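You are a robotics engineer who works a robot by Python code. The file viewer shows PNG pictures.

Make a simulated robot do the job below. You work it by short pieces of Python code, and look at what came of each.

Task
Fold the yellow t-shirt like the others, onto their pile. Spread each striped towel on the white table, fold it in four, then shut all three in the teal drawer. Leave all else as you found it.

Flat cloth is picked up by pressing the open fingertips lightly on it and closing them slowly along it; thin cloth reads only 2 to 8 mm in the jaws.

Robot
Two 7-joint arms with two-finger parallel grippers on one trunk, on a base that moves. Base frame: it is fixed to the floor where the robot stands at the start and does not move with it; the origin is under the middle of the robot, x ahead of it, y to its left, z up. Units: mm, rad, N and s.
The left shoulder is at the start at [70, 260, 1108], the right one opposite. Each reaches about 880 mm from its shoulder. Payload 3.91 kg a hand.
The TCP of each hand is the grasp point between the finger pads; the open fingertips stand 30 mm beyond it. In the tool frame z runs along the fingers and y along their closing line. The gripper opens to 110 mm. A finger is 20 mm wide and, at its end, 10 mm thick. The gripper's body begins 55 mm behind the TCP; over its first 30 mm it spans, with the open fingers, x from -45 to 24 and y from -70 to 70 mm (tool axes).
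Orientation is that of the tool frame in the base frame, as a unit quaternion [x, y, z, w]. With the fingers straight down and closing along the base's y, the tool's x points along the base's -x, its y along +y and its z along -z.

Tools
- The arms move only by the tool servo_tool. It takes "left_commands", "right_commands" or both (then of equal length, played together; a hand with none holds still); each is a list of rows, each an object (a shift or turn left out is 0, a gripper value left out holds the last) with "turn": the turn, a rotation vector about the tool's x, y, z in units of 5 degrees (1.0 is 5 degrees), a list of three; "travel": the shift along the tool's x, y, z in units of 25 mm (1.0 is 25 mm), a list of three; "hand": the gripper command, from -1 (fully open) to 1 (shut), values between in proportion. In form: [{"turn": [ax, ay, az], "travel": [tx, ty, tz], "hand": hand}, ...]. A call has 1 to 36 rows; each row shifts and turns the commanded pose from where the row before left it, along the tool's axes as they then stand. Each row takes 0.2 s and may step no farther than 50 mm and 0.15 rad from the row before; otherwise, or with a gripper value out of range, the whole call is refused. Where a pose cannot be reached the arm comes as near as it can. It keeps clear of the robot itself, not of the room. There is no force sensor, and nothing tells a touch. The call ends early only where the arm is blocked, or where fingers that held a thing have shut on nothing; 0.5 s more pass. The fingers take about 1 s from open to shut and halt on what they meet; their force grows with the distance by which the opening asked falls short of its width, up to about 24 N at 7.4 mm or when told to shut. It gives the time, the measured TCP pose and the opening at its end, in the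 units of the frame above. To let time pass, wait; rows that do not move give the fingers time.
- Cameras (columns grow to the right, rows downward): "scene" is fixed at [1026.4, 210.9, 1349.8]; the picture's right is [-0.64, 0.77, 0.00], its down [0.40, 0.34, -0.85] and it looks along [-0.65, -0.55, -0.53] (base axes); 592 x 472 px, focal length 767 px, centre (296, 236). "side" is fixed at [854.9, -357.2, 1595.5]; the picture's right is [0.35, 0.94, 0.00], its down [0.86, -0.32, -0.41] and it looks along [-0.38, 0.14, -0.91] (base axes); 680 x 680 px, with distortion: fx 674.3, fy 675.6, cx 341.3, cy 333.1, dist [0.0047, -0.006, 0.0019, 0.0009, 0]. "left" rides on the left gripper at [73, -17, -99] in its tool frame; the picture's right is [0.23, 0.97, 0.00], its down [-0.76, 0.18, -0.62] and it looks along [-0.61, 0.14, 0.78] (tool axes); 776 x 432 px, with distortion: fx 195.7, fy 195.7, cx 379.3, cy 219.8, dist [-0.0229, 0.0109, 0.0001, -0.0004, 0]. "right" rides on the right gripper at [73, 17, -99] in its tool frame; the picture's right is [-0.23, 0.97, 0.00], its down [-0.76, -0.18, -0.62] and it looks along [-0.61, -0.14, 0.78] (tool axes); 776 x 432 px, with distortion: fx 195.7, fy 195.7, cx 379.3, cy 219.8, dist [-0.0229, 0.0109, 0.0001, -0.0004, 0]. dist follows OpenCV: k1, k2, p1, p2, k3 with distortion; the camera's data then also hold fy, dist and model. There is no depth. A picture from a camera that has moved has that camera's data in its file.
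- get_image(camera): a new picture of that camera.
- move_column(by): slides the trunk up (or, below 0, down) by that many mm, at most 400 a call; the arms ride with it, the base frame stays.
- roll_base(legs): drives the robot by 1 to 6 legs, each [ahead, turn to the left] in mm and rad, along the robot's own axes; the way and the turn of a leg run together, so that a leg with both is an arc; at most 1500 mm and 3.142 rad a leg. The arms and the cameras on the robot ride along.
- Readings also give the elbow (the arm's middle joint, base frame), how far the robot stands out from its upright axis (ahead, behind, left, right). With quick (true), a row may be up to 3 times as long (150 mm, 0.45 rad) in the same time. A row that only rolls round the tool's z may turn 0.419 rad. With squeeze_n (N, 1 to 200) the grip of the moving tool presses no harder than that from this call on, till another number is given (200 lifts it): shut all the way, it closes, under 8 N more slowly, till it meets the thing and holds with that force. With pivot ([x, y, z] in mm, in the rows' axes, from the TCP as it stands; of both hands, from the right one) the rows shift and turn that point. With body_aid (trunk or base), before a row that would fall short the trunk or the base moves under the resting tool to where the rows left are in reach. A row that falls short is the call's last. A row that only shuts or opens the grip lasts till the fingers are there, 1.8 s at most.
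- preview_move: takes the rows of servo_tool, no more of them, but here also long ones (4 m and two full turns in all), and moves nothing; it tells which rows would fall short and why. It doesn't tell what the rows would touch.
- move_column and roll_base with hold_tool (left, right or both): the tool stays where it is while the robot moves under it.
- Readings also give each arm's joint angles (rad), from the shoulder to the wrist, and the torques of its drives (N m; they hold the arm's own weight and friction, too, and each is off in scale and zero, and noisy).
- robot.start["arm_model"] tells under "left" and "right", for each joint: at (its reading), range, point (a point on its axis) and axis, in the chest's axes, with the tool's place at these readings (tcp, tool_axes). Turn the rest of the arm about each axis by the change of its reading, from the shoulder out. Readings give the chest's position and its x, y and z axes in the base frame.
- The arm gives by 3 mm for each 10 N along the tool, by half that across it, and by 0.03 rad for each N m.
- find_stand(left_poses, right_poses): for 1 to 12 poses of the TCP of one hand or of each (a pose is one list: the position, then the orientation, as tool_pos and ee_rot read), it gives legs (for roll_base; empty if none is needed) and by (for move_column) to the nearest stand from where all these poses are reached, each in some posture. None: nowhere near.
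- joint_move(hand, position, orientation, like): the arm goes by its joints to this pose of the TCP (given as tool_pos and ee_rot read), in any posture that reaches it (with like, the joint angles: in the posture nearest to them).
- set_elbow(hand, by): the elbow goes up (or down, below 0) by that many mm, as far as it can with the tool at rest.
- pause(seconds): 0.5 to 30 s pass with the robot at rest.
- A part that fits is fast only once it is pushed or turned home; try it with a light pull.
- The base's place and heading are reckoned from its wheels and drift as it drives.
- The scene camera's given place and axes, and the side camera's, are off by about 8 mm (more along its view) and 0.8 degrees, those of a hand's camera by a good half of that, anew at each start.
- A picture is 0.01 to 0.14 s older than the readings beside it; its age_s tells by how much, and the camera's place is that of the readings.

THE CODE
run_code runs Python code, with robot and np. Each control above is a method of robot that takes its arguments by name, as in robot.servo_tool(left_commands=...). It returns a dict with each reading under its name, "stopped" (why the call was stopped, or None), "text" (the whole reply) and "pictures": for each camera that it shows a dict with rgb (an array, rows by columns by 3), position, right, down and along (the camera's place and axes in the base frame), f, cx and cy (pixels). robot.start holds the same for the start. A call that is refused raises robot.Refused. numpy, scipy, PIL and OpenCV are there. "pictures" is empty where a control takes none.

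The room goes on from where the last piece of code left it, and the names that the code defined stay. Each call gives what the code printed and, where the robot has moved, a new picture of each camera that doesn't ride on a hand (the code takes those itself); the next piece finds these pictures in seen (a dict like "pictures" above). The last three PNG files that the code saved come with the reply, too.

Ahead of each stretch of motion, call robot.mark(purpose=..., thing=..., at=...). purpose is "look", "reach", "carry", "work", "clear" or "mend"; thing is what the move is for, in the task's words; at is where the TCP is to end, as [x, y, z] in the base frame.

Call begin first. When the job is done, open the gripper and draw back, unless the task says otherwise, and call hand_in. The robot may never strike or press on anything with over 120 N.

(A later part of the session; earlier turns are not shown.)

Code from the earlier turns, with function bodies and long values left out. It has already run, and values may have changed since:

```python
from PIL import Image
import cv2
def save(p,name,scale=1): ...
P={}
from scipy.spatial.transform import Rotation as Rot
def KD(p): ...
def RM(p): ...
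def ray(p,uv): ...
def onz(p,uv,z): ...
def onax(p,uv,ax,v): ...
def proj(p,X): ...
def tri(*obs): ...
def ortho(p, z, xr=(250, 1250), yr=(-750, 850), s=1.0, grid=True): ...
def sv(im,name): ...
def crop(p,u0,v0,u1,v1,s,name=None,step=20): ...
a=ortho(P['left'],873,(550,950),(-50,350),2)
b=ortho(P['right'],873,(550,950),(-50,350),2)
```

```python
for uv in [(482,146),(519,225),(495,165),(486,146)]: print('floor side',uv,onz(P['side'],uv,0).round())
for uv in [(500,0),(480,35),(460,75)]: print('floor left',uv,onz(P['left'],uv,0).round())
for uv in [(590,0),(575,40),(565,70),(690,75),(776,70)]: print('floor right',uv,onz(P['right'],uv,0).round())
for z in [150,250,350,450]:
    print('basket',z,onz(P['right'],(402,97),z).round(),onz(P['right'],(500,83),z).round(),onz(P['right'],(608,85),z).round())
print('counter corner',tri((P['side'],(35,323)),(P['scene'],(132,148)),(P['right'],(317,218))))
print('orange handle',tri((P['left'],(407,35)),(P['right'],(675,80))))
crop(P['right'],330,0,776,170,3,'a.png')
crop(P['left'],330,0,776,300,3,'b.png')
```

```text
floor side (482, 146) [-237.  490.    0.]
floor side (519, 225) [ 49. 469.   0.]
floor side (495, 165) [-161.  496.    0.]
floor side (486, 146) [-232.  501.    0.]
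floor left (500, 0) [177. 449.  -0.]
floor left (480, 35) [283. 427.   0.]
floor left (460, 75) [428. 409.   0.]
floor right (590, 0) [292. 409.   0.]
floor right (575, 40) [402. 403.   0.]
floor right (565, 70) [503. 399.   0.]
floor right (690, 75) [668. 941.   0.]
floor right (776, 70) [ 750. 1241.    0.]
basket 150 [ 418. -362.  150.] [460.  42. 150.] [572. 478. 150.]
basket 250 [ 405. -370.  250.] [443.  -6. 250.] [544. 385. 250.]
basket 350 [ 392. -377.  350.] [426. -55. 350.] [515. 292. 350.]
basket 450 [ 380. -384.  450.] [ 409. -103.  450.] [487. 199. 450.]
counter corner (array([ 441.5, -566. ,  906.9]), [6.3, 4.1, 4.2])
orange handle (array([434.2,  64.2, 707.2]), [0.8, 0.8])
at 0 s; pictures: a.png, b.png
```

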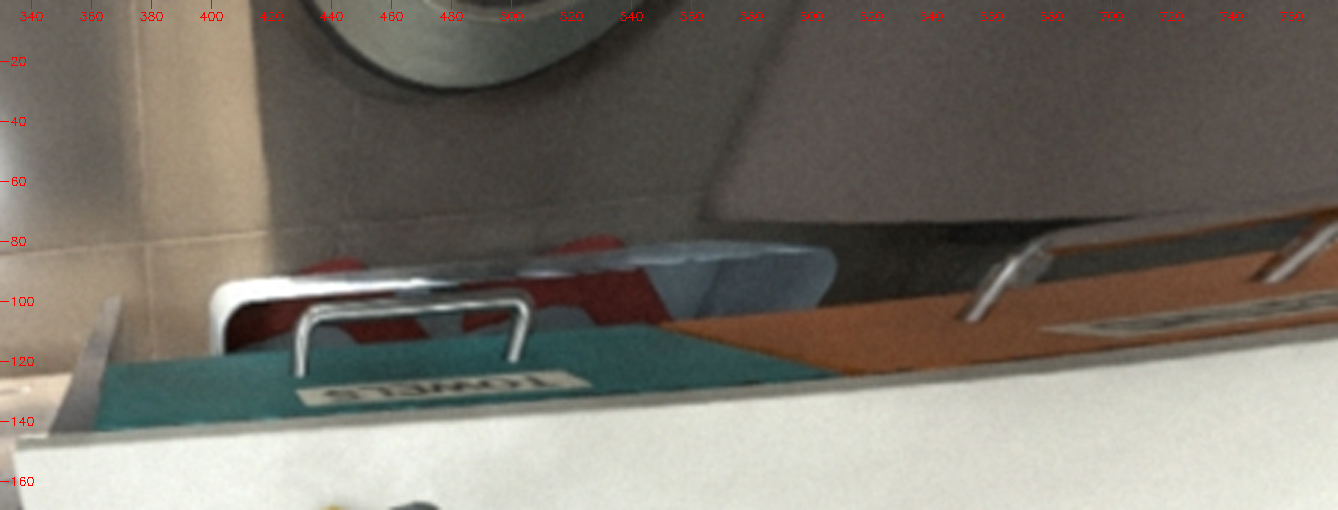

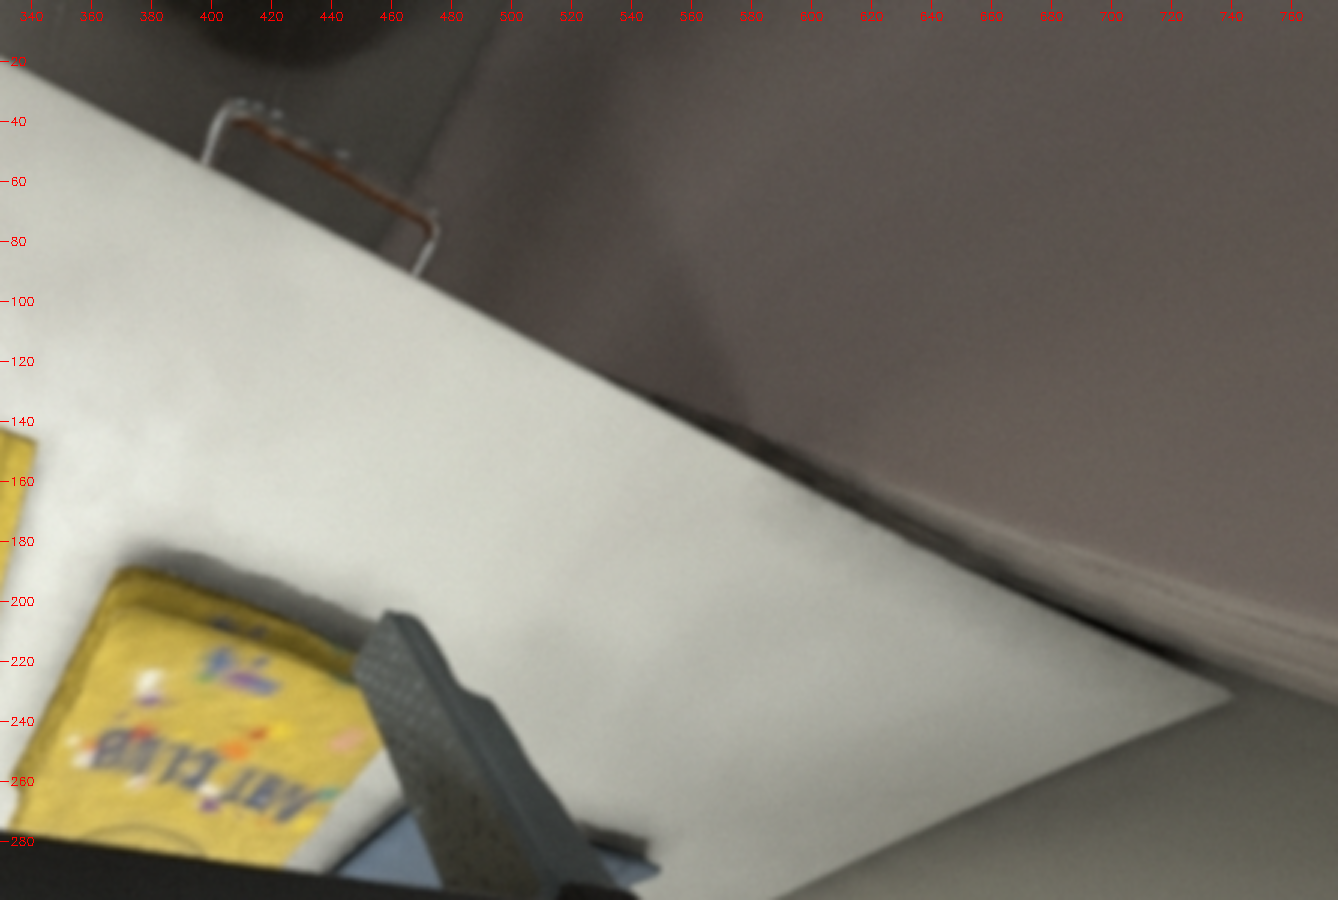

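```python
# table frame
fl=[onz(P['left'],uv,820) for uv in [(300,2),(400,55.5),(500,110),(600,162),(738,231)]]
fs=[onz(P['side'],uv,820) for uv in [(86.5,301.5),(300,264),(500,228.5),(679,198)]]
fr=[onz(P['right'],uv,820) for uv in [(335,146),(500,136),(650,124),(775,113)]]
for f in (fl,fs,fr):
    f=np.array(f);k=np.polyfit(f[:,1],f[:,0],1);print(f.round()[:,:2].tolist(),np.degrees(np.arctan(k[0])),k[1])
TH=-np.radians(8.8); C0=np.array([377.,-530.,0])
RT=Rot.from_euler('z',TH).as_matrix()
def T(u,v,z): return C0+RT@np.array([u,v,z],float)
def Ti(X): return (np.asarray(X,float)-C0)@RT
print('robot',Ti([0,0,0]))
print('base front',[onz(P['right'],(485,29),z).round() for z in (0,30,60)])
print('rack legs',[Ti(onz(P['scene'],uv,0)).round() for uv in [(365,294),(467,354),(557,290),(265,163),(364,212)]])
r=robot.preview_move(right_commands=[{'turn':[0,-12,0],'travel':[0,0,-2]}])
print(r)
```

```text
[[448.0, -68.0], [466.0, 52.0], [491.0, 210.0], [521.0, 422.0], [586.0, 826.0]] 8.761088121864844 457.87459140544416
[[374.0, -529.0], [418.0, -254.0], [460.0, 18.0], [500.0, 271.0]] 8.90969402197569 457.290929415928
[[374.0, -524.0], [416.0, -273.0], [449.0, -64.0], [476.0, 72.0]] 9.636909469145891 462.30114347354754
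robot [-453.64459304  466.08538189    0.        ]
base front [array([275.,  26.,   0.]), array([276.,  14.,  30.]), array([276.,   2.,  60.])]
rack legs [array([-847., -427.,    0.]), array([-857.,  -56.,    0.]), array([-1295.,   -62.,     0.]), array([-1177., -1303.,     0.]), array([-1194.,  -773.,     0.])]
{'stopped': None, 'text': 'right hand would fall short: row 1 (row 1: joint 4 at its end (1 is at the shoulder); short by 18.0 mm and 0.384 rad; the last pose is in reach with the trunk moved by -100.0 mm; with body_aid the robot looks for a place from which the rows are in reach)', 'right hand would fall short': 'row 1 (row 1: joint 4 at its end (1 is at the shoulder); short by 18.0 mm and 0.384 rad; the last pose is in reach with the trunk moved by -100.0 mm; with body_aid the robot looks for a place from which the rows are in reach)', 'pictures': {}}
at 0 s; pictures: scene, side
```

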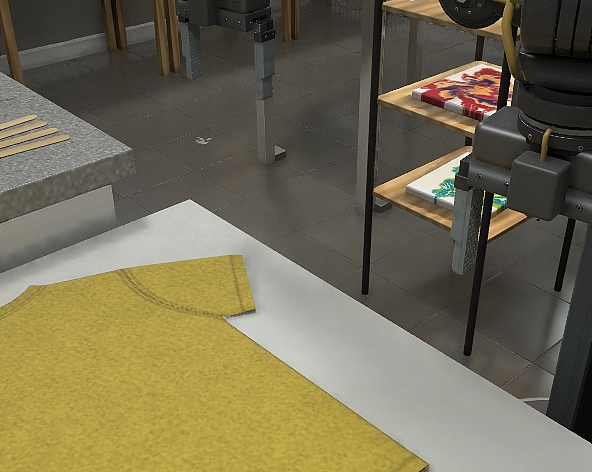

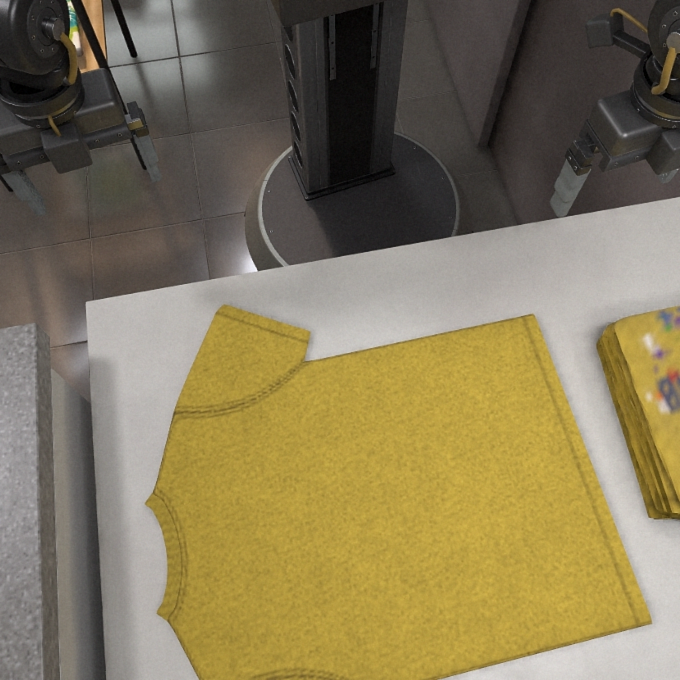

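```python
from scipy.optimize import least_squares
AM=robot.start['arm_model']
def rodr(a,t):
    K=np.array([[0,-a[2],a[1]],[a[2],0,-a[0]],[-a[1],a[0],0]]);return np.eye(3)+np.sin(t)*K+(1-np.cos(t))*K@K
AMn={h:dict(at=np.array(AM[h]['at']),pt=np.array(AM[h]['point']),ax=np.array([np.array(a)/np.linalg.norm(a) for a in AM[h]['axis']]),tcp=np.array(AM[h]['tcp']),R=Rot.from_matrix(np.array(AM[h]['tool_axes']).T).as_matrix(),rng=np.array(AM[h]['range'])) for h in AM}
def fk(h,q):
    m=AMn[h];R=np.eye(3);t=np.zeros(3);pts=[]
    for i in range(7):
        pts.append(R@m['pt'][i]+t)
        Ri=rodr(m['ax'][i],q[i]-m['at'][i]);ti=m['pt'][i]-Ri@m['pt'][i]
        t=R@ti+t;R=R@Ri
    return R@m['tcp']+t,R@m['R'],np.array(pts)
for h in ['left','right']:
    p,R,pts=fk(h,np.zeros(7));print(h,p.round(),R.round(2).tolist(),pts.round().tolist())
def ik(h,p,R,q0,w=0.5):
    m=AMn[h];q0=np.clip(q0,m['rng'][:,0]+0.021,m['rng'][:,1]-0.021)
    def f(q):
        a,b,_=fk(h,q);return np.r_[a-p,300*Rot.from_matrix(R.T@b).as_rotvec(),w*(q-q0)]
    s=least_squares(f,q0,bounds=(m['rng'][:,0]+0.02,m['rng'][:,1]-0.02))
    return s.x,np.linalg.norm(s.fun[:6])
Rd=np.diag([-1.,1,-1])
for x in [640,660,680,700,720,740]:
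    q,e=ik('right',np.array([x,-260,-230.]),Rd,np.array(robot.start['right_joint angles']));print(x,q.round(2),round(e,1))
for n,uv in dict(hemN=(534,314.5),hemF=(651.5,623.5),armpit=(305,362),cuff2=(310.5,331.5),tip=(223,304),seam=(174.5,411),neckN=(145,503),neckF=(157,613),shF=(199,679)).items():
    print(n,Ti(onz(P['side'],uv,823)).round())
for n,uv in dict(hemN=(342.5,147),armpit=(104,58.5),tipF=(148,268),seamF=(88,224),neckF=(3,175)).items():
    print('L',n,Ti(onz(P['left'],uv,823)).round())
for n,uv in dict(hemN=(639.5,200.5),tip=(441,169),neckN=(381,260.5),seam=(396,231)).items():
    print('R',n,Ti(onz(P['right'],uv,823)).round())
for n,uv in dict(hemN=(429,464),tip=(242,255),cuff2=(255,309),armpit=(224,317),neckN=(29,286),seam=(118,270)).items():
    print('S',n,Ti(onz(P['scene'],uv,823)).round())
```

```text
left [  70.  260. -878.] [[-1.0, 0.0, 0.0], [0.0, 1.0, -0.0], [-0.0, -0.0, -1.0]] [[70.0, 188.0, 0.0], [70.0, 260.0, -0.0], [70.0, 260.0, -114.0], [101.0, 260.0, -378.0], [70.0, 260.0, -611.0], [70.0, 260.0, -688.0], [70.0, 260.0, -743.0]]
right [  70. -260. -878.] [[-1.0, 0.0, 0.0], [0.0, 1.0, -0.0], [-0.0, -0.0, -1.0]] [[70.0, -188.0, 0.0], [70.0, -260.0, 0.0], [70.0, -260.0, -113.0], [101.0, -260.0, -378.0], [70.0, -260.0, -610.0], [70.0, -260.0, -688.0], [70.0, -260.0, -743.0]]
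640 [-1.13  2.55  0.93  1.61 -1.01  0.31  2.59] 76.0
660 [-1.13  2.55  0.92  1.57 -0.99  0.31  2.56] 88.1
680 [-1.13  2.55  0.91  1.54 -0.97  0.32  2.54] 100.6
700 [-1.13  2.55  0.9   1.51 -0.94  0.32  2.52] 113.5
720 [-1.13  2.55  0.89  1.49 -0.92  0.33  2.51] 126.6
740 [-1.13  2.55  0.88  1.46 -0.89  0.33  2.49] 140.0
hemN [131. 558. 823.]
hemF [499. 565. 823.]
armpit [137. 261. 823.]
cuff2 [ 98. 275. 823.]
tip [ 38. 172. 823.]
seam [168.  97. 823.]
neckN [269.  54. 823.]
neckF [386.  57. 823.]
shF [456.  94. 823.]
L hemN [134. 553. 823.]
L armpit [140. 257. 823.]
L tipF [614. 172. 823.]
L seamF [481. 109. 823.]
L neckF [391.  51. 823.]
R hemN [137. 554. 823.]
R tip [ 46. 175. 823.]
R neckN [271.  58. 823.]
R seam [178.  96. 823.]
S hemN [131. 556. 823.]
S tip [ 49. 180. 823.]
S cuff2 [106. 278. 823.]
S armpit [141. 267. 823.]
S neckN [279.  68. 823.]
S seam [183. 107. 823.]
at 0 s; pictures: none, as the robot has not moved
```

```python
def Rtool(xdir_deg,tilt=0.,tilt_dir=0.):
    # table frame: fingers down, tool x toward xdir (0=+u, 90=+v); then fingers lean by tilt toward tilt_dir. Returns base-frame matrix
    a=np.radians(xdir_deg);x=np.array([np.cos(a),np.sin(a),0]);z=np.array([0,0,-1.]);R=np.c_[x,np.cross(z,x),z]
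    b=np.radians(tilt_dir);d=np.array([np.cos(b),np.sin(b),0]);ax=np.cross(z,d)
    return RT@rodr(ax,np.radians(tilt))@R
rng=np.random.default_rng(0)
def stand(u,v,hd,zc=1108.):
    return T(u,v,zc),RT@Rot.from_euler('z',hd,degrees=True).as_matrix()
def margin(h,q):
    r=AMn[h]['rng'];return np.minimum(q-r[:,0],r[:,1]-q)
def ikc(h,p,R,st,q0,w=0.5):
    return ik(h,(p-st[0])@st[1],st[1].T@R,q0,w)
def ikall(h,p,R,st,n=25):
    out=[];r=AMn[h]['rng']
    for i in range(n):
        q,e=ikc(h,p,R,st,r[:,0]+(r[:,1]-r[:,0])*(0.15+0.7*rng.random(7)),0.3)
        if e<1: out.append(q)
    out.sort(key=lambda q:-np.delete(margin(h,q),3).min())
    return out
def elb(h,q,st): return Ti(st[0]+st[1]@fk(h,q)[2][3])
st=stand(-320,410,0)
for nm,h,p,R in [('aL','left',(150,540,850),Rtool(90)),('aR','right',(75,215,850),Rtool(-90)),('aRpull','right',(-60,215,930),Rtool(-90)),('aLpull','left',(-20,540,900),Rtool(90)),('bL','left',(305,540,850),Rtool(90)),('bR','right',(380,215,850),Rtool(-90)),('cL','left',(55,90,850),Rtool(180)),('cR','right',(215,90,850),Rtool(0))]:
    o=ikall(h,T(*p),R,st,14)
    print(nm,len(o))
    for q in o[:3]: print('   ',q.round(2),margin(h,q).min().round(2),elb(h,q,st).round())
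```

```text
aL 3
    [ 2.09  0.15 -2.37  1.99 -0.74  0.22  1.71] 0.19 [  88.  707. 1276.]
    [ 1.68  0.35 -1.7   1.93 -1.45  0.06  1.58] 0.02 [ 114.  771. 1144.]
    [ 1.68  0.35 -1.7   1.93 -1.45  0.06  1.58] 0.02 [ 114.  771. 1144.]
aR 3
    [ 2.1   0.36 -2.34  2.32 -0.84  0.02  1.77] 0.2 [  74.   38. 1272.]
    [ 1.69  0.54 -1.71  2.32 -1.45  0.03  1.78] 0.02 [  89.  -17. 1146.]
    [ 1.69  0.54 -1.71  2.32 -1.45  0.03  1.78] 0.02 [  89.  -17. 1146.]
aRpull 0
aLpull 0
bL 5
    [ 1.67  0.14 -1.78  1.07 -1.45  0.18  0.93] 0.02 [ 127.  695. 1139.]
    [ 1.67  0.14 -1.78  1.07 -1.45  0.18  0.93] 0.02 [ 127.  695. 1139.]
    [ 1.67  0.14 -1.78  1.07 -1.45  0.18  0.93] 0.02 [ 127.  695. 1139.]
bR 13
    [ 1.69 -0.05 -2.39  0.51 -1.22  0.77  0.65] 0.18 [ 127.  189. 1132.]
    [ 1.69 -0.05 -2.39  0.51 -1.22  0.77  0.65] 0.18 [ 127.  188. 1132.]
    [ 1.7  -0.04 -2.39  0.52 -1.21  0.77  0.65] 0.18 [ 127.  188. 1133.]
cL 0
cR 9
    [ 1.84  0.69 -2.01  1.73 -1.28  0.16 -0.56] 0.19 [  51.  -70. 1177.]
    [ 1.95 -0.38  2.21  1.76  1.03  0.25  0.23] 0.03 [  93.  266. 1223.]
    [ 2.1  -0.23  2.55  1.8   0.66  0.34  0.11] 0.02 [  84.  220. 1275.]
at 0 s; pictures: none, as the robot has not moved
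```

```python
from scipy.interpolate import PchipInterpolator
from scipy.spatial.transform import Slerp
HH=('left','right')
S={'r':robot.start}
cmd={}
def meas(h,r=None):
    r=r or S['r'];return np.array(r[h+'_tool_pos'],float),Rot.from_quat(r[h+'_ee_rot']).as_matrix()
grip={'left':110.,'right':110.}
def sync(hs=HH):
    for h in hs: cmd[h]=meas(h)
sync()
def curst():
    r=S['r'];return np.array(r['chest position'],float),np.array(r['chest axes'],float).T
def curq(h): return np.array(S['r'][h+'_joint angles'],float)
def show(r=None):
    r=r or S['r']
    if r.get('stopped'): print('STOPPED:',r['stopped'])
    for h in HH:
        p,R=meas(h,r)
        print(h,'T',Ti(p).round(1),'err',((p-cmd[h][0])@RT).round(1),'rot',np.degrees(Rot.from_matrix(cmd[h][1].T@R).magnitude()).round(1),'open',r[h+'_opening'],'q',np.round(r[h+'_joint angles'],2).tolist(),'elb',Ti(r[h+'_elbow']).round(),'tq',r[h+'_joint torques'])
    b=r['robot x, y, heading'];print('t',r['t'],'base',Ti([b[0],b[1],0])[:2].round(1),round(np.degrees(b[2]-TH),1),'chest z',r['chest position'][2])
def torows(h,poses,start=None):
    p,R=start or cmd[h];rows=[]
    for (p2,R2,g) in poses:
        rows.append({'travel':((p2-p)@R/25).tolist(),'turn':(np.degrees(Rot.from_matrix(R.T@R2).as_rotvec())/5).tolist(),'hand':float(np.clip(1-g/55,-1,1))})
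        p,R=p2,R2
    return rows
def plan(way,step=35.,astep=0.13,smooth=True,ease=True,n=None,start=None):
    # way: {hand:[(p,R,g),...]} equal counts -> {hand:[poses]}
    W={}
    for h,w in way.items():
        s0=(start[h] if start else (cmd[h][0],cmd[h][1],grip[h]));L=[s0]
        for (p,R,g) in w: L.append((L[-1][0] if p is None else np.array(p,float),L[-1][1] if R is None else R,L[-1][2] if g is None else g))
        W[h]=L
    m=len(next(iter(W.values())))
    d=[max(max(np.linalg.norm(L[i+1][0]-L[i][0])/step,Rot.from_matrix(L[i][1].T@L[i+1][1]).magnitude()/astep,abs(L[i+1][2]-L[i][2])/25,0.05) for L in W.values()) for i in range(m-1)]
    t=np.r_[0,np.cumsum(d)]
    N=n or max(1,int(np.ceil(t[-1]+(1 if ease and t[-1]>2 else 0))))
    while True:
        w=np.ones(N)
        if ease and N>3: w[0]=w[-1]=0.5
        ts=np.clip(np.cumsum(w)/w.sum()*t[-1],0,t[-1]);out={};ok=True
        for h,L in W.items():
            Pp=np.array([x[0] for x in L])
            ps=PchipInterpolator(t,Pp)(ts) if smooth and m>2 else np.c_[[np.interp(ts,t,Pp[:,k]) for k in range(3)]].T
            Rs=Slerp(t,Rot.from_matrix([x[1] for x in L]))(ts).as_matrix();gs=np.interp(ts,t,[x[2] for x in L])
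            out[h]=list(zip(ps,Rs,gs))
            pp=np.vstack([Pp[:1],ps]);RR=[L[0][1]]+list(Rs)
            if np.linalg.norm(np.diff(pp,axis=0),axis=1).max()>49 or max(Rot.from_matrix(RR[i].T@RR[i+1]).magnitude() for i in range(N))>0.148: ok=False
        if ok: return out
        N+=1
def cat(*pl):
    return {h:sum([p[h] for p in pl],[]) for h in pl[0]}
def endof(pl): return {h:v[-1] for h,v in pl.items()}
def prev(pl):
    n=len(next(iter(pl.values())));k=int(np.ceil(n/36));idx=list(range(n-1,-1,-k))[::-1]
    r=robot.preview_move(**{h+'_commands':torows(h,[v[i] for i in idx]) for h,v in pl.items()});print('preview',n,'rows:',r['text']);return 'fall short' not in r['text'] or 'no row' in r['text'].lower()
def go(pl,quiet=False,**kw):
    n=len(next(iter(pl.values())))
    for i in range(0,n,36):
        r=robot.servo_tool(**{h+'_commands':torows(h,v[i:i+36]) for h,v in pl.items()},**kw)
        S['r']=r
        for h,v in pl.items():
            e=v[i:i+36][-1];cmd[h]=(e[0],e[1]);grip[h]=e[2]
        if r['stopped'] or 'short' in r['text']:
            print(r['text']);sync(list(pl));return False
    if not quiet: show()
    return True
def pic(c,name=None,s=2):
    p=robot.get_image(camera=c)['pictures'][c];P[c]=p
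    if name: save(p,name,s)
    return p
def quat(R): return Rot.from_matrix(R).as_quat().tolist()
def sim(pl,st=None,q0=None):
    st=st or curst();out={}
    for h,v in pl.items():
        q=np.array(q0[h]) if q0 else curq(h);em=0;mm=np.ones(7)*9;ev=[]
        for (p,R,g) in v:
            q,e=ikc(h,p,R,st,q);em=max(em,e);mm=np.minimum(mm,margin(h,q));ev.append(elb(h,q,st))
        ev=np.array(ev);print(h,'maxerr',round(em,1),'margins',mm.round(2),'qend',q.round(2),'elbow range',ev.min(0).round(),ev.max(0).round());out[h]=q
    return out
st=curst()
for nm,h,p,R in [('aL','left',(140,530,850),Rtool(0,20,0)),('aR','right',(82,218,850),Rtool(0,20,0)),('aRpull','right',(-90,218,875),Rtool(0,20,0)),('aLpull','left',(-35,530,875),Rtool(0,20,0)),('eL','left',(135,530,860),Rtool(0,-40,0)),('eR','right',(190,218,860),Rtool(0,-40,0)),
  ('aR0','right',(82,218,850),Rtool(0,0,0)),('aRpull0','right',(-90,218,875),Rtool(0,0,0))]:
    o=ikall(h,T(*p),R,st,14)
    print(nm,len(o))
    for q in o[:2]: print('   ',q.round(2),margin(h,q).min().round(2),elb(h,q,st).round())
```

```text
aL 6
    [ 1.81 -0.1  -2.02  1.39 -1.07 -0.03 -0.2 ] 0.3 [ -52.  724. 1183.]
    [ 2.02 -0.25 -2.43  1.47 -0.64  0.17  0.05] 0.14 [ -75.  673. 1244.]
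aR 10
    [ 1.89  0.84 -2.06  2.19 -1.21 -0.32 -0.12] 0.26 [ -43.    0. 1179.]
    [-1.08  2.4   0.78  2.2  -0.98 -0.3  -0.1 ] 0.07 [ -42.   23. 1227.]
aRpull 0
aLpull 3
    [ 1.85 -0.06 -1.8   2.11 -1.37 -0.2   0.44] 0.1 [ -57.  738. 1206.]
    [ 1.8  -0.05 -1.74  2.11 -1.45 -0.21  0.44] 0.02 [ -53.  742. 1188.]
eL 0
eR 0
aR0 10
    [ 1.74  0.81 -1.81  1.91 -1.42  0.07 -0.33] 0.04 [ -29.   13. 1149.]
    [ 2.   -0.38  2.24  1.95  0.97  0.19  0.23] 0.02 [ -30.  388. 1239.]
aRpull0 0
at 0 s; pictures: none, as the robot has not moved
```

```python
def tip2tcp(tip,R): return np.array(tip,float)-30*R[:,2]
def TP(u,v,z,R):  # TCP pose from the lowest point of the fingertips in table coords
    low=abs(R[2,0])*10
    return tip2tcp(T(u,v,z+low),R)
for zc in (1150,1200,1250):
  st=(curst()[0]*[1,1,0]+[0,0,zc],curst()[1]);print('zc',zc)
  for nm,h,p,R in [('aL','left',(146,530,820),Rtool(0,15,0)),('aR','right',(88,218,820),Rtool(0,15,0)),('aRpull','right',(-80,218,850),Rtool(0,5,0)),('aLpull','left',(-22,530,850),Rtool(0,5,0)),('eL','left',(125,530,830),Rtool(0,-10,0)),('eR','right',(195,218,830),Rtool(0,-10,0))]:
    q0=np.array([1.8,0.3,-2.1,1.6,-1.1,0,0])
    q,e=ikc(h,TP(*p,R),R,st,q0,0.2)
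    print('  ',nm,round(e,1),q.round(2),margin(h,q).min().round(2),elb(h,q,st).round())
```

```text
zc 1150
   aL 0.0 [ 1.76 -0.14 -2.1   1.3  -1.01  0.07 -0.24] 0.26 [ -49.  710. 1203.]
   aR 0.0 [ 1.87  0.79 -2.21  2.1  -1.06 -0.28 -0.18] 0.36 [ -32.   15. 1217.]
   aRpull 27.6 [ 2.14  0.66 -2.55  2.49 -0.86 -0.19  0.14] 0.02 [ -40.   45. 1295.]
   aLpull 0.0 [ 1.84 -0.04 -1.93  1.89 -1.15  0.05  0.19] 0.31 [ -55.  746. 1239.]
   eL 0.0 [ 1.79 -0.37 -2.52  0.87 -0.86  0.94 -0.32] 0.03 [ -61.  634. 1200.]
   eR 0.0 [ 1.82  0.4  -2.42  1.13 -1.08  0.65 -0.69] 0.14 [  22.  148. 1217.]
zc 1200
   aL 0.0 [ 1.66 -0.17 -2.15  1.24 -0.95  0.02 -0.26] 0.24 [ -46.  704. 1217.]
   aR 0.0 [ 1.76  0.77 -2.24  2.04 -0.96 -0.36 -0.24] 0.32 [ -22.   22. 1235.]
   aRpull 10.9 [ 1.96  0.65 -2.55  2.49 -0.86 -0.4   0.15] 0.02 [ -17.   53. 1294.]
   aLpull 0.0 [ 1.74 -0.06 -1.99  1.84 -1.12 -0.04  0.16] 0.34 [ -48.  740. 1249.]
   eL 2.3 [ 1.68 -0.38 -2.55  0.8  -0.84  0.88 -0.33] 0.02 [ -59.  632. 1211.]
   eR 0.0 [ 1.73  0.38 -2.44  1.08 -1.    0.62 -0.67] 0.13 [  28.  154. 1233.]
zc 1250
   aL 0.0 [ 1.57 -0.19 -2.21  1.15 -0.89 -0.01 -0.3 ] 0.21 [ -47.  694. 1230.]
   aR 0.0 [ 1.65  0.74 -2.28  1.95 -0.85 -0.43 -0.3 ] 0.28 [ -15.   31. 1253.]
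   aRpull 0.0 [ 1.67  0.75 -2.3   2.45 -1.06 -0.53  0.14] 0.07 [ -18.   27. 1258.]
   aLpull 0.0 [ 1.63 -0.08 -2.06  1.77 -1.09 -0.12  0.1 ] 0.32 [ -45.  735. 1258.]
   eL 8.7 [ 1.56 -0.38 -2.55  0.72 -0.86  0.82 -0.38] 0.02 [ -60.  631. 1220.]
   eR 0.0 [ 1.63  0.35 -2.47  1.   -0.92  0.62 -0.66] 0.09 [  31.  165. 1246.]
at 0 s; pictures: none, as the robot has not moved
```

```python
def fkJ(h,q):
    m=AMn[h];R=np.eye(3);t=np.zeros(3);pts=np.zeros((7,3));ax=np.zeros((7,3))
    for i in range(7):
        pts[i]=R@m['pt'][i]+t;ax[i]=R@m['ax'][i]
        Ri=rodr(m['ax'][i],q[i]-m['at'][i]);t=R@(m['pt'][i]-Ri@m['pt'][i])+t;R=R@Ri
    p=R@m['tcp']+t
    return p,R@m['R'],np.vstack([np.cross(ax,p-pts).T,300*ax.T])
def ik(h,p,R,q0,w=0.5,it=60):
    r=AMn[h]['rng'];lo,hi=r[:,0]+0.02,r[:,1]-0.02;q=np.clip(q0,lo,hi)
    for k in range(it):
        a,b,J=fkJ(h,q);e=np.r_[p-a,300*cv2.Rodrigues(R@b.T)[0][:,0]]
        g=np.clip(0.45-(q-lo),0,1)**2-np.clip(0.45-(hi-q),0,1)**2;g[3]=0
        act=np.ones(7)
        for _ in range(3):
            Ja=J*act;Ji=Ja.T@np.linalg.inv(Ja@Ja.T+100*np.eye(6))
            dq=Ji@e
            if k<it-12:
                Jp=Ja.T@np.linalg.inv(Ja@Ja.T+1*np.eye(6));dq=dq+(np.eye(7)-Jp@Ja)@(g*act)*1.0
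            dq*=act
            bad=((q<=lo)&(dq<0))|((q>=hi)&(dq>0))
            if not bad.any(): break
            act[bad]=0
        s=np.abs(dq).max()
        if s>0.3: dq*=0.3/s
        q=np.clip(q+dq,lo,hi)
        if s<2e-3 and np.linalg.norm(e)<0.3: break
    a,b,J=fkJ(h,q);return q,np.linalg.norm(np.r_[p-a,300*cv2.Rodrigues(R@b.T)[0][:,0]])
QN=np.array([1.8,0.3,-2.1,1.6,-1.1,0,0])
def ev(st,poses,verbose=False):
    out=[]
    for nm,h,p,R in poses:
        q,e=ikc(h,p,R,st,QN);m=margin(h,q).min()
        out.append(m if e<1 else -e)
        if verbose: print('  ',nm,round(e,1),q.round(2),round(m,2),elb(h,q,st).round())
    return np.round(out,2)
def PS(nm,h,u,v,z,R): return (nm,h,TP(u,v,z,R),R)
A=[PS('aL','left',146,530,820,Rtool(0,15,0)),PS('aR','right',88,218,820,Rtool(0,15,0)),PS('pL','left',-14,530,850,Rtool(0,10,0)),PS('pR','right',-72,218,850,Rtool(0,10,0)),PS('eL','left',127,530,830,Rtool(0,-15,0)),PS('eR','right',202,218,830,Rtool(0,-15,0))]
for hd in (0,-6,-12,-18):
    for zc in (1108,1170): print(hd,zc,ev(stand(-454,466,hd,zc),A))
B=[PS('bL','left',326,538,820,Rtool(0,0,0)),PS('bR','right',402,218,820,Rtool(0,0,0)),PS('eL','left',186,538,830,Rtool(0,35,0)),PS('eR','right',130,218,830,Rtool(0,35,0))]
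for v in (410,440):
  for hd in (6,0,-6): print('B',v,hd,ev(stand(-320,v,hd),B))
C1=[PS('cL','left',85,90,820,Rtool(-90,0,0)),PS('cR','right',245,90,820,Rtool(-90,0,0)),PS('mL','left',85,310,1050,Rtool(-90,0,0)),PS('mR','right',245,310,1050,Rtool(-90,0,0)),PS('eL','left',85,540,840,Rtool(-90,0,0)),PS('eR','right',245,540,840,Rtool(-90,0,0))]
for v in (410,440):
  for hd in (-35,-25,-15,0,15,25,35): print('C',v,hd,ev(stand(-320,v,hd),C1))
```

```text
0 1108 [  0.4    0.41   0.39 -10.11   0.24 -30.99]
0 1170 [ 4.400e-01  4.100e-01  4.100e-01  2.000e-02  2.400e-01 -3.033e+01]
-6 1108 [  0.4    0.44   0.28   0.07   0.31 -56.71]
-6 1170 [  0.43   0.41   0.33   0.12   0.33 -63.74]
-12 1108 [  0.39   0.46   0.17   0.17   0.33 -93.56]
-12 1170 [  0.41   0.42   0.22   0.22   0.34 -97.99]
-18 1108 [ 3.7000e-01  4.7000e-01  7.0000e-02  2.8000e-01  3.3000e-01 -1.1677e+02]
-18 1170 [ 3.9000e-01  4.4000e-01  1.2000e-01  3.3000e-01  3.5000e-01 -1.2566e+02]
B 410 6 [  0.23   0.22   0.34 -36.41]
B 410 0 [  0.34 -19.51   0.24 -11.01]
B 410 -6 [  0.35 -50.74   0.13   0.07]
B 440 6 [  0.15   0.23   0.35 -41.44]
B 440 0 [  0.33 -12.88   0.29 -16.44]
B 440 -6 [ 3.50e-01 -4.84e+01  1.80e-01  4.00e-02]
C 410 -35 [ 2.5000e-01 -2.2360e+01  3.4000e-01 -1.1435e+02 -7.0850e+01 -3.0531e+02]
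C 410 -25 [ 2.0000e-02  2.4000e-01  4.1000e-01 -5.2810e+01 -3.5040e+01 -2.2555e+02]
C 410 -15 [-5.0490e+01  3.6000e-01  4.1000e-01  4.0000e-02  2.0000e-02 -1.4609e+02]
C 410 0 [-1.710e+02  3.400e-01  1.700e-01  3.300e-01  2.900e-01 -3.809e+01]
C 410 15 [-2.8646e+02  2.4000e-01 -3.9610e+01  2.9000e-01  3.9000e-01  3.2000e-01]
C 410 25 [-3.5567e+02  6.0000e-02 -8.0370e+01  2.1000e-01  2.3000e-01  3.9000e-01]
C 410 35 [-4.1428e+02 -6.1970e+01 -1.3144e+02  6.0000e-02  5.0000e-02  3.7000e-01]
C 440 -35 [ 1.7000e-01 -1.7520e+01  4.1000e-01 -1.0060e+02 -6.2830e+01 -2.7722e+02]
C 440 -25 [ -18.01    0.27    0.41  -35.44  -25.2  -197.14]
C 440 -15 [-7.3510e+01  3.5000e-01  3.6000e-01  1.0000e-01  7.0000e-02 -1.2528e+02]
C 440 0 [-2.0428e+02  3.2000e-01  8.0000e-02  3.2000e-01  3.3000e-01 -6.2400e+00]
C 440 15 [-3.1992e+02  2.1000e-01 -6.3140e+01  2.6000e-01  3.3000e-01  3.9000e-01]
C 440 25 [-3.873e+02  2.000e-02 -1.100e+02  1.700e-01  1.600e-01  3.900e-01]
C 440 35 [-4.4441e+02 -7.8230e+01 -1.4332e+02  2.0000e-02 -4.8300e+00  3.7000e-01]
at 0 s; pictures: none, as the robot has not moved
```

```python
np.set_printoptions(suppress=True,linewidth=200)
A=[PS('aL','left',146,526,820,Rtool(0,10,0)),PS('aR','right',78,198,820,Rtool(0,10,0)),PS('pL','left',-4,540,850,Rtool(0,5,0)),PS('pR','right',-72,198,850,Rtool(0,5,0)),PS('eL','left',137,540,830,Rtool(0,0,0)),PS('eR','right',224,198,830,Rtool(0,0,0))]
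for hd in (3,0,-3,-6):
    for zc in (1108,): print(hd,zc,ev(stand(-454,466,hd,zc),A))
st=stand(-454,466,-3)
ev(st,A,True)
R=Rtool(0,10,0);qt,e=ikc('right',T(50,198,960),R,st,QN);print(qt.round(2),e)
q0=curq('right')
for s in np.linspace(0,1,9):
    p,Rr,pts=fk('right',q0+(qt-q0)*s);print(Ti(st[0]+st[1]@p).round(),Ti(st[0]+st[1]@pts[3]).round(),Rr[:,2].round(2))
```

```text
3 1108 [ 0.38  0.37  0.41 -6.34  0.35  0.3 ]
0 1108 [0.4  0.39 0.41 0.03 0.38 0.29]
-3 1108 [0.4  0.4  0.41 0.08 0.38 0.25]
-6 1108 [0.4  0.42 0.36 0.14 0.38 0.12]
   aL 0.0 [ 1.87  0.12 -2.1   1.52 -1.07  0.15 -0.11] 0.4 [  -3.  722. 1204.]
   aR 0.0 [ 1.93  0.54 -2.14  1.89 -1.06  0.   -0.31] 0.4 [ -84.   15. 1210.]
   pL 0.0 [ 2.01  0.19 -2.04  2.1  -1.06  0.11  0.33] 0.41 [ -22.  748. 1257.]
   pR 0.0 [ 2.09  0.62 -2.16  2.43 -1.09 -0.01  0.09] 0.08 [-119.  -10. 1253.]
   eL 0.0 [ 1.89  0.11 -2.15  1.41 -1.08  0.4  -0.21] 0.38 [  -5.  719. 1210.]
   eR 0.0 [ 1.77  0.1  -2.32  0.73 -1.19  0.66 -0.93] 0.25 [ -23.  169. 1161.]
[ 2.22  0.55 -2.17  2.   -1.09  0.23 -0.23] 0.0005293882289165512
[-112.   -3. 1033.] [-343.  -67. 1370.] [ 0.  0. -1.]
[-136.  -45. 1007.] [-414. -121. 1305.] [ 0.12  0.18 -0.98]
[-135.  -42.  958.] [-439. -158. 1219.] [ 0.2   0.36 -0.91]
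[-107.    2.  913.] [-413. -176. 1137.] [ 0.21  0.53 -0.82]
[-67.  72. 890.] [-346. -173. 1086.] [ 0.15  0.63 -0.76]
[-32. 146. 887.] [-261. -150. 1079.] [ 0.05  0.64 -0.76]
[ -6. 201. 897.] [-183. -110. 1121.] [-0.01  0.54 -0.84]
[ 19. 221. 917.] [-134.  -54. 1199.] [ 0.02  0.32 -0.95]
[ 50. 198. 960.] [-128.   14. 1297.] [ 0.17  0.01 -0.98]
at 0 s; pictures: none, as the robot has not moved
```

```python
def roll(legs,**kw):
    r=robot.roll_base(legs=legs,**kw);S['r']=r
    if r['stopped']: print(r['text'])
    sync();return r
def jm(h,p,R,like):
    r=robot.joint_move(hand=h,position=np.array(p).tolist(),orientation=quat(R),like=np.array(like).tolist());S['r']=r
    if r['stopped']: print(r['text'])
    cmd[h]=(np.array(p,float),R);return r
def mark(purpose,thing,at): robot.mark(purpose=purpose,thing=thing,at=np.round(at,0).tolist())
R10=Rtool(0,10,0)
mark('reach','yellow t-shirt',TP(78,198,820,R10))
roll([[0,np.radians(-12.8)]]);show()
pR=T(58,198,950);q,e=ikc('right',pR,R10,curst(),QN)
r=jm('right',pR,R10,q);print(r['text'])
mark('reach','yellow t-shirt',TP(146,526,820,R10))
pL=T(126,526,950)
pl=plan({'left':[(T(140,500,1000),Rtool(85,3,0),80),(pL,R10,40)]},astep=0.145)
sim(pl);prev(pl)
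```

```text
left T [ 102.5  473.1 1037.6] err [0. 0. 0.] rot 0.0 open 109.9 q [2.16, 0.0, -1.96, 1.33, -1.35, 0.66, 2.85] elb [ -47.  672. 1309.] tq [20.02, 2.15, 6.11, -4.29, -0.1, -0.19, -0.09]
right T [-120.4   -9.5 1032. ] err [0. 0. 0.] rot 0.0 open 109.9 q [-0.14, 2.35, 0.16, 2.2, -1.03, 0.58, 2.48] elb [-353.  -69. 1369.] tq [9.69, 11.27, 4.84, -4.28, -0.08, -0.13, 0.14]
t 1.6 base [-451.3  466.7] -4.3 chest z 1107.8
Traceback (most recent call last):
  File "code14", line 15, in <module>
    r=jm('right',pR,R10,q);print(r['text'])
  File "code14", line 7, in jm
    r=robot.joint_move(hand=h,position=np.array(p).tolist(),orientation=quat(R),like=np.array(like).tolist());S['r']=r
Refused: it found no way there; nothing moved
at 2 s; pictures: scene, side
```

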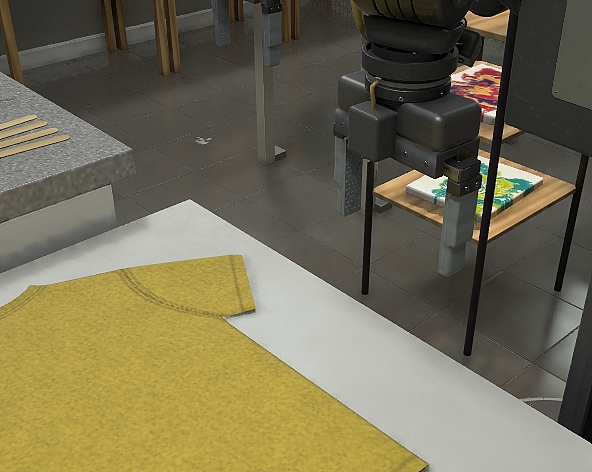

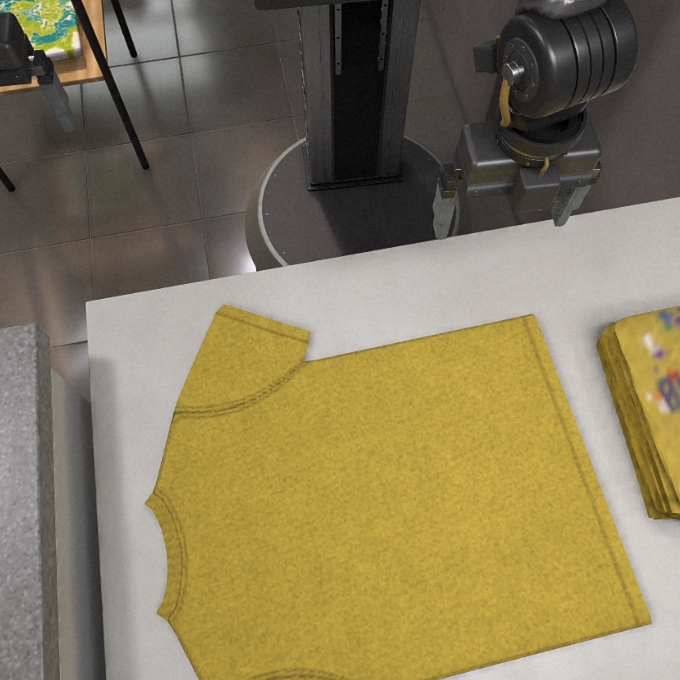

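```python
st=curst();q0=curq('right');res=[]
for u in (-20,20,58):
  for v in (120,198):
    for z in (950,980,1010):
      for tl in (0,10,25):
        R=Rtool(0,tl,0);p=T(u,v,z);q,e=ikc('right',p,R,st,QN)
        if e>1: continue
        ps=np.array([st[0]+st[1]@fk('right',q0+(q-q0)*s)[0] for s in np.linspace(0,1,13)])
        d=(ps[-1]-ps[0]);d/=np.linalg.norm(d);off=np.linalg.norm(np.cross(ps-ps[0],d),axis=1).max()
        res.append((round(min(ps[0,2],ps[-1,2])-ps[:,2].min()),round(off),u,v,z,tl,q.round(2).tolist()))
for x in sorted(res)[:14]: print(x)
```

```text
(53, 104, -20, 198, 950, 0, [2.24, 0.55, -2.17, 2.14, -1.09, 0.36, -0.13])
(53, 104, -20, 198, 950, 10, [2.25, 0.59, -2.15, 2.27, -1.08, 0.15, -0.04])
(60, 110, -20, 120, 950, 10, [2.29, 0.79, -2.22, 2.23, -1.15, 0.16, -0.29])
(60, 111, -20, 198, 950, 25, [2.26, 0.59, -2.16, 2.46, -1.09, -0.2, 0.12])
(62, 112, 20, 198, 950, 10, [2.21, 0.56, -2.15, 2.11, -1.09, 0.18, -0.15])
(62, 114, -20, 120, 950, 25, [2.29, 0.87, -2.2, 2.42, -1.13, -0.17, -0.19])
(64, 112, -20, 120, 950, 0, [2.28, 0.73, -2.25, 2.1, -1.17, 0.35, -0.37])
(64, 113, 20, 198, 950, 0, [2.2, 0.5, -2.18, 1.97, -1.11, 0.39, -0.25])
(66, 100, -20, 198, 980, 10, [2.33, 0.59, -2.15, 2.26, -1.08, 0.24, -0.05])
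(67, 117, 20, 198, 950, 25, [2.22, 0.59, -2.15, 2.3, -1.08, -0.16, -0.02])
(67, 118, 20, 120, 950, 25, [2.23, 0.84, -2.17, 2.27, -1.11, -0.14, -0.29])
(68, 101, -20, 198, 980, 0, [2.31, 0.55, -2.17, 2.12, -1.1, 0.44, -0.15])
(68, 117, 20, 120, 950, 10, [2.24, 0.74, -2.21, 2.08, -1.14, 0.18, -0.38])
(71, 120, 58, 198, 950, 10, [2.18, 0.52, -2.16, 1.96, -1.09, 0.22, -0.26])
at 2 s; pictures: none, as the robot has not moved
```

```python
mark('reach','yellow t-shirt',TP(78,198,820,R10))
for u,z in [(0,925),(-20,925),(-20,910)]:
    p=T(u,198,z);q,e=ikc('right',p,R10,st,QN)
    ps=np.array([Ti(st[0]+st[1]@fk('right',q0+(q-q0)*s)[0]) for s in np.linspace(0,1,13)]);print(u,z,ps[ps[:,2].argmin()].round())
    try:
        r=jm('right',p,R10,q);break
    except robot.Refused as ex: print(ex)
show()
pl=plan({'left':[(T(125,505,1000),Rtool(88,3,0),80),(T(132,526,915),R10,40)],'right':[(T(35,198,925),R10,80),(T(64,198,915),R10,40)]},astep=0.145)
sim(pl);prev(pl)
pic('right','right.png');pic('left','left.png')
```

```text
0 925 [-71. 129. 878.]
it found no way there; nothing moved
-20 925 [-81. 135. 881.]
it found no way there; nothing moved
-20 910 [-83. 133. 872.]
it found no way there; nothing moved
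left T [ 102.5  473.1 1037.6] err [0. 0. 0.] rot 0.0 open 109.9 q [2.16, 0.0, -1.96, 1.33, -1.35, 0.66, 2.85] elb [ -47.  672. 1309.] tq [20.02, 2.15, 6.11, -4.29, -0.1, -0.19, -0.09]
right T [-120.4   -9.5 1032. ] err [0. 0. 0.] rot 0.0 open 109.9 q [-0.14, 2.35, 0.16, 2.2, -1.03, 0.58, 2.48] elb [-353.  -69. 1369.] tq [9.69, 11.27, 4.84, -4.28, -0.08, -0.13, 0.14]
t 1.6 base [-451.3  466.7] -4.3 chest z 1107.8
left maxerr 0.0 margins [0.7  0.38 0.37 0.89 0.23 1.23 0.13] qend [ 2.05  0.13 -2.17  1.62 -1.01  0.28 -0.03] elbow range [ -68.  665. 1268.] [ -22.  720. 1336.]
right maxerr 612.9 margins [0.02 0.02 1.66 0.25 0.02 0.02 0.02] qend [-1.13  2.55 -0.61  0.43 -1.45  1.99  2.98] elbow range [-343. -120. 1212.] [-117.  -16. 1350.]
preview 33 rows: right hand would fall short: row 4, 5, 6, 7, 8, 9, 10, 11, 12, 13, 14, 15, 16, 17, 18, 19, 20, 21, 22, 23, 24, 32 (row 4: joint 7 at its end (1 is at the shoulder); short by 15.0 mm and 0.122 rad; another posture of the arm reaches the last pose; with body_aid the robot looks for a place from which the rows are in reach)
at 2 s; pictures: scene, side, right.png, left.png
```

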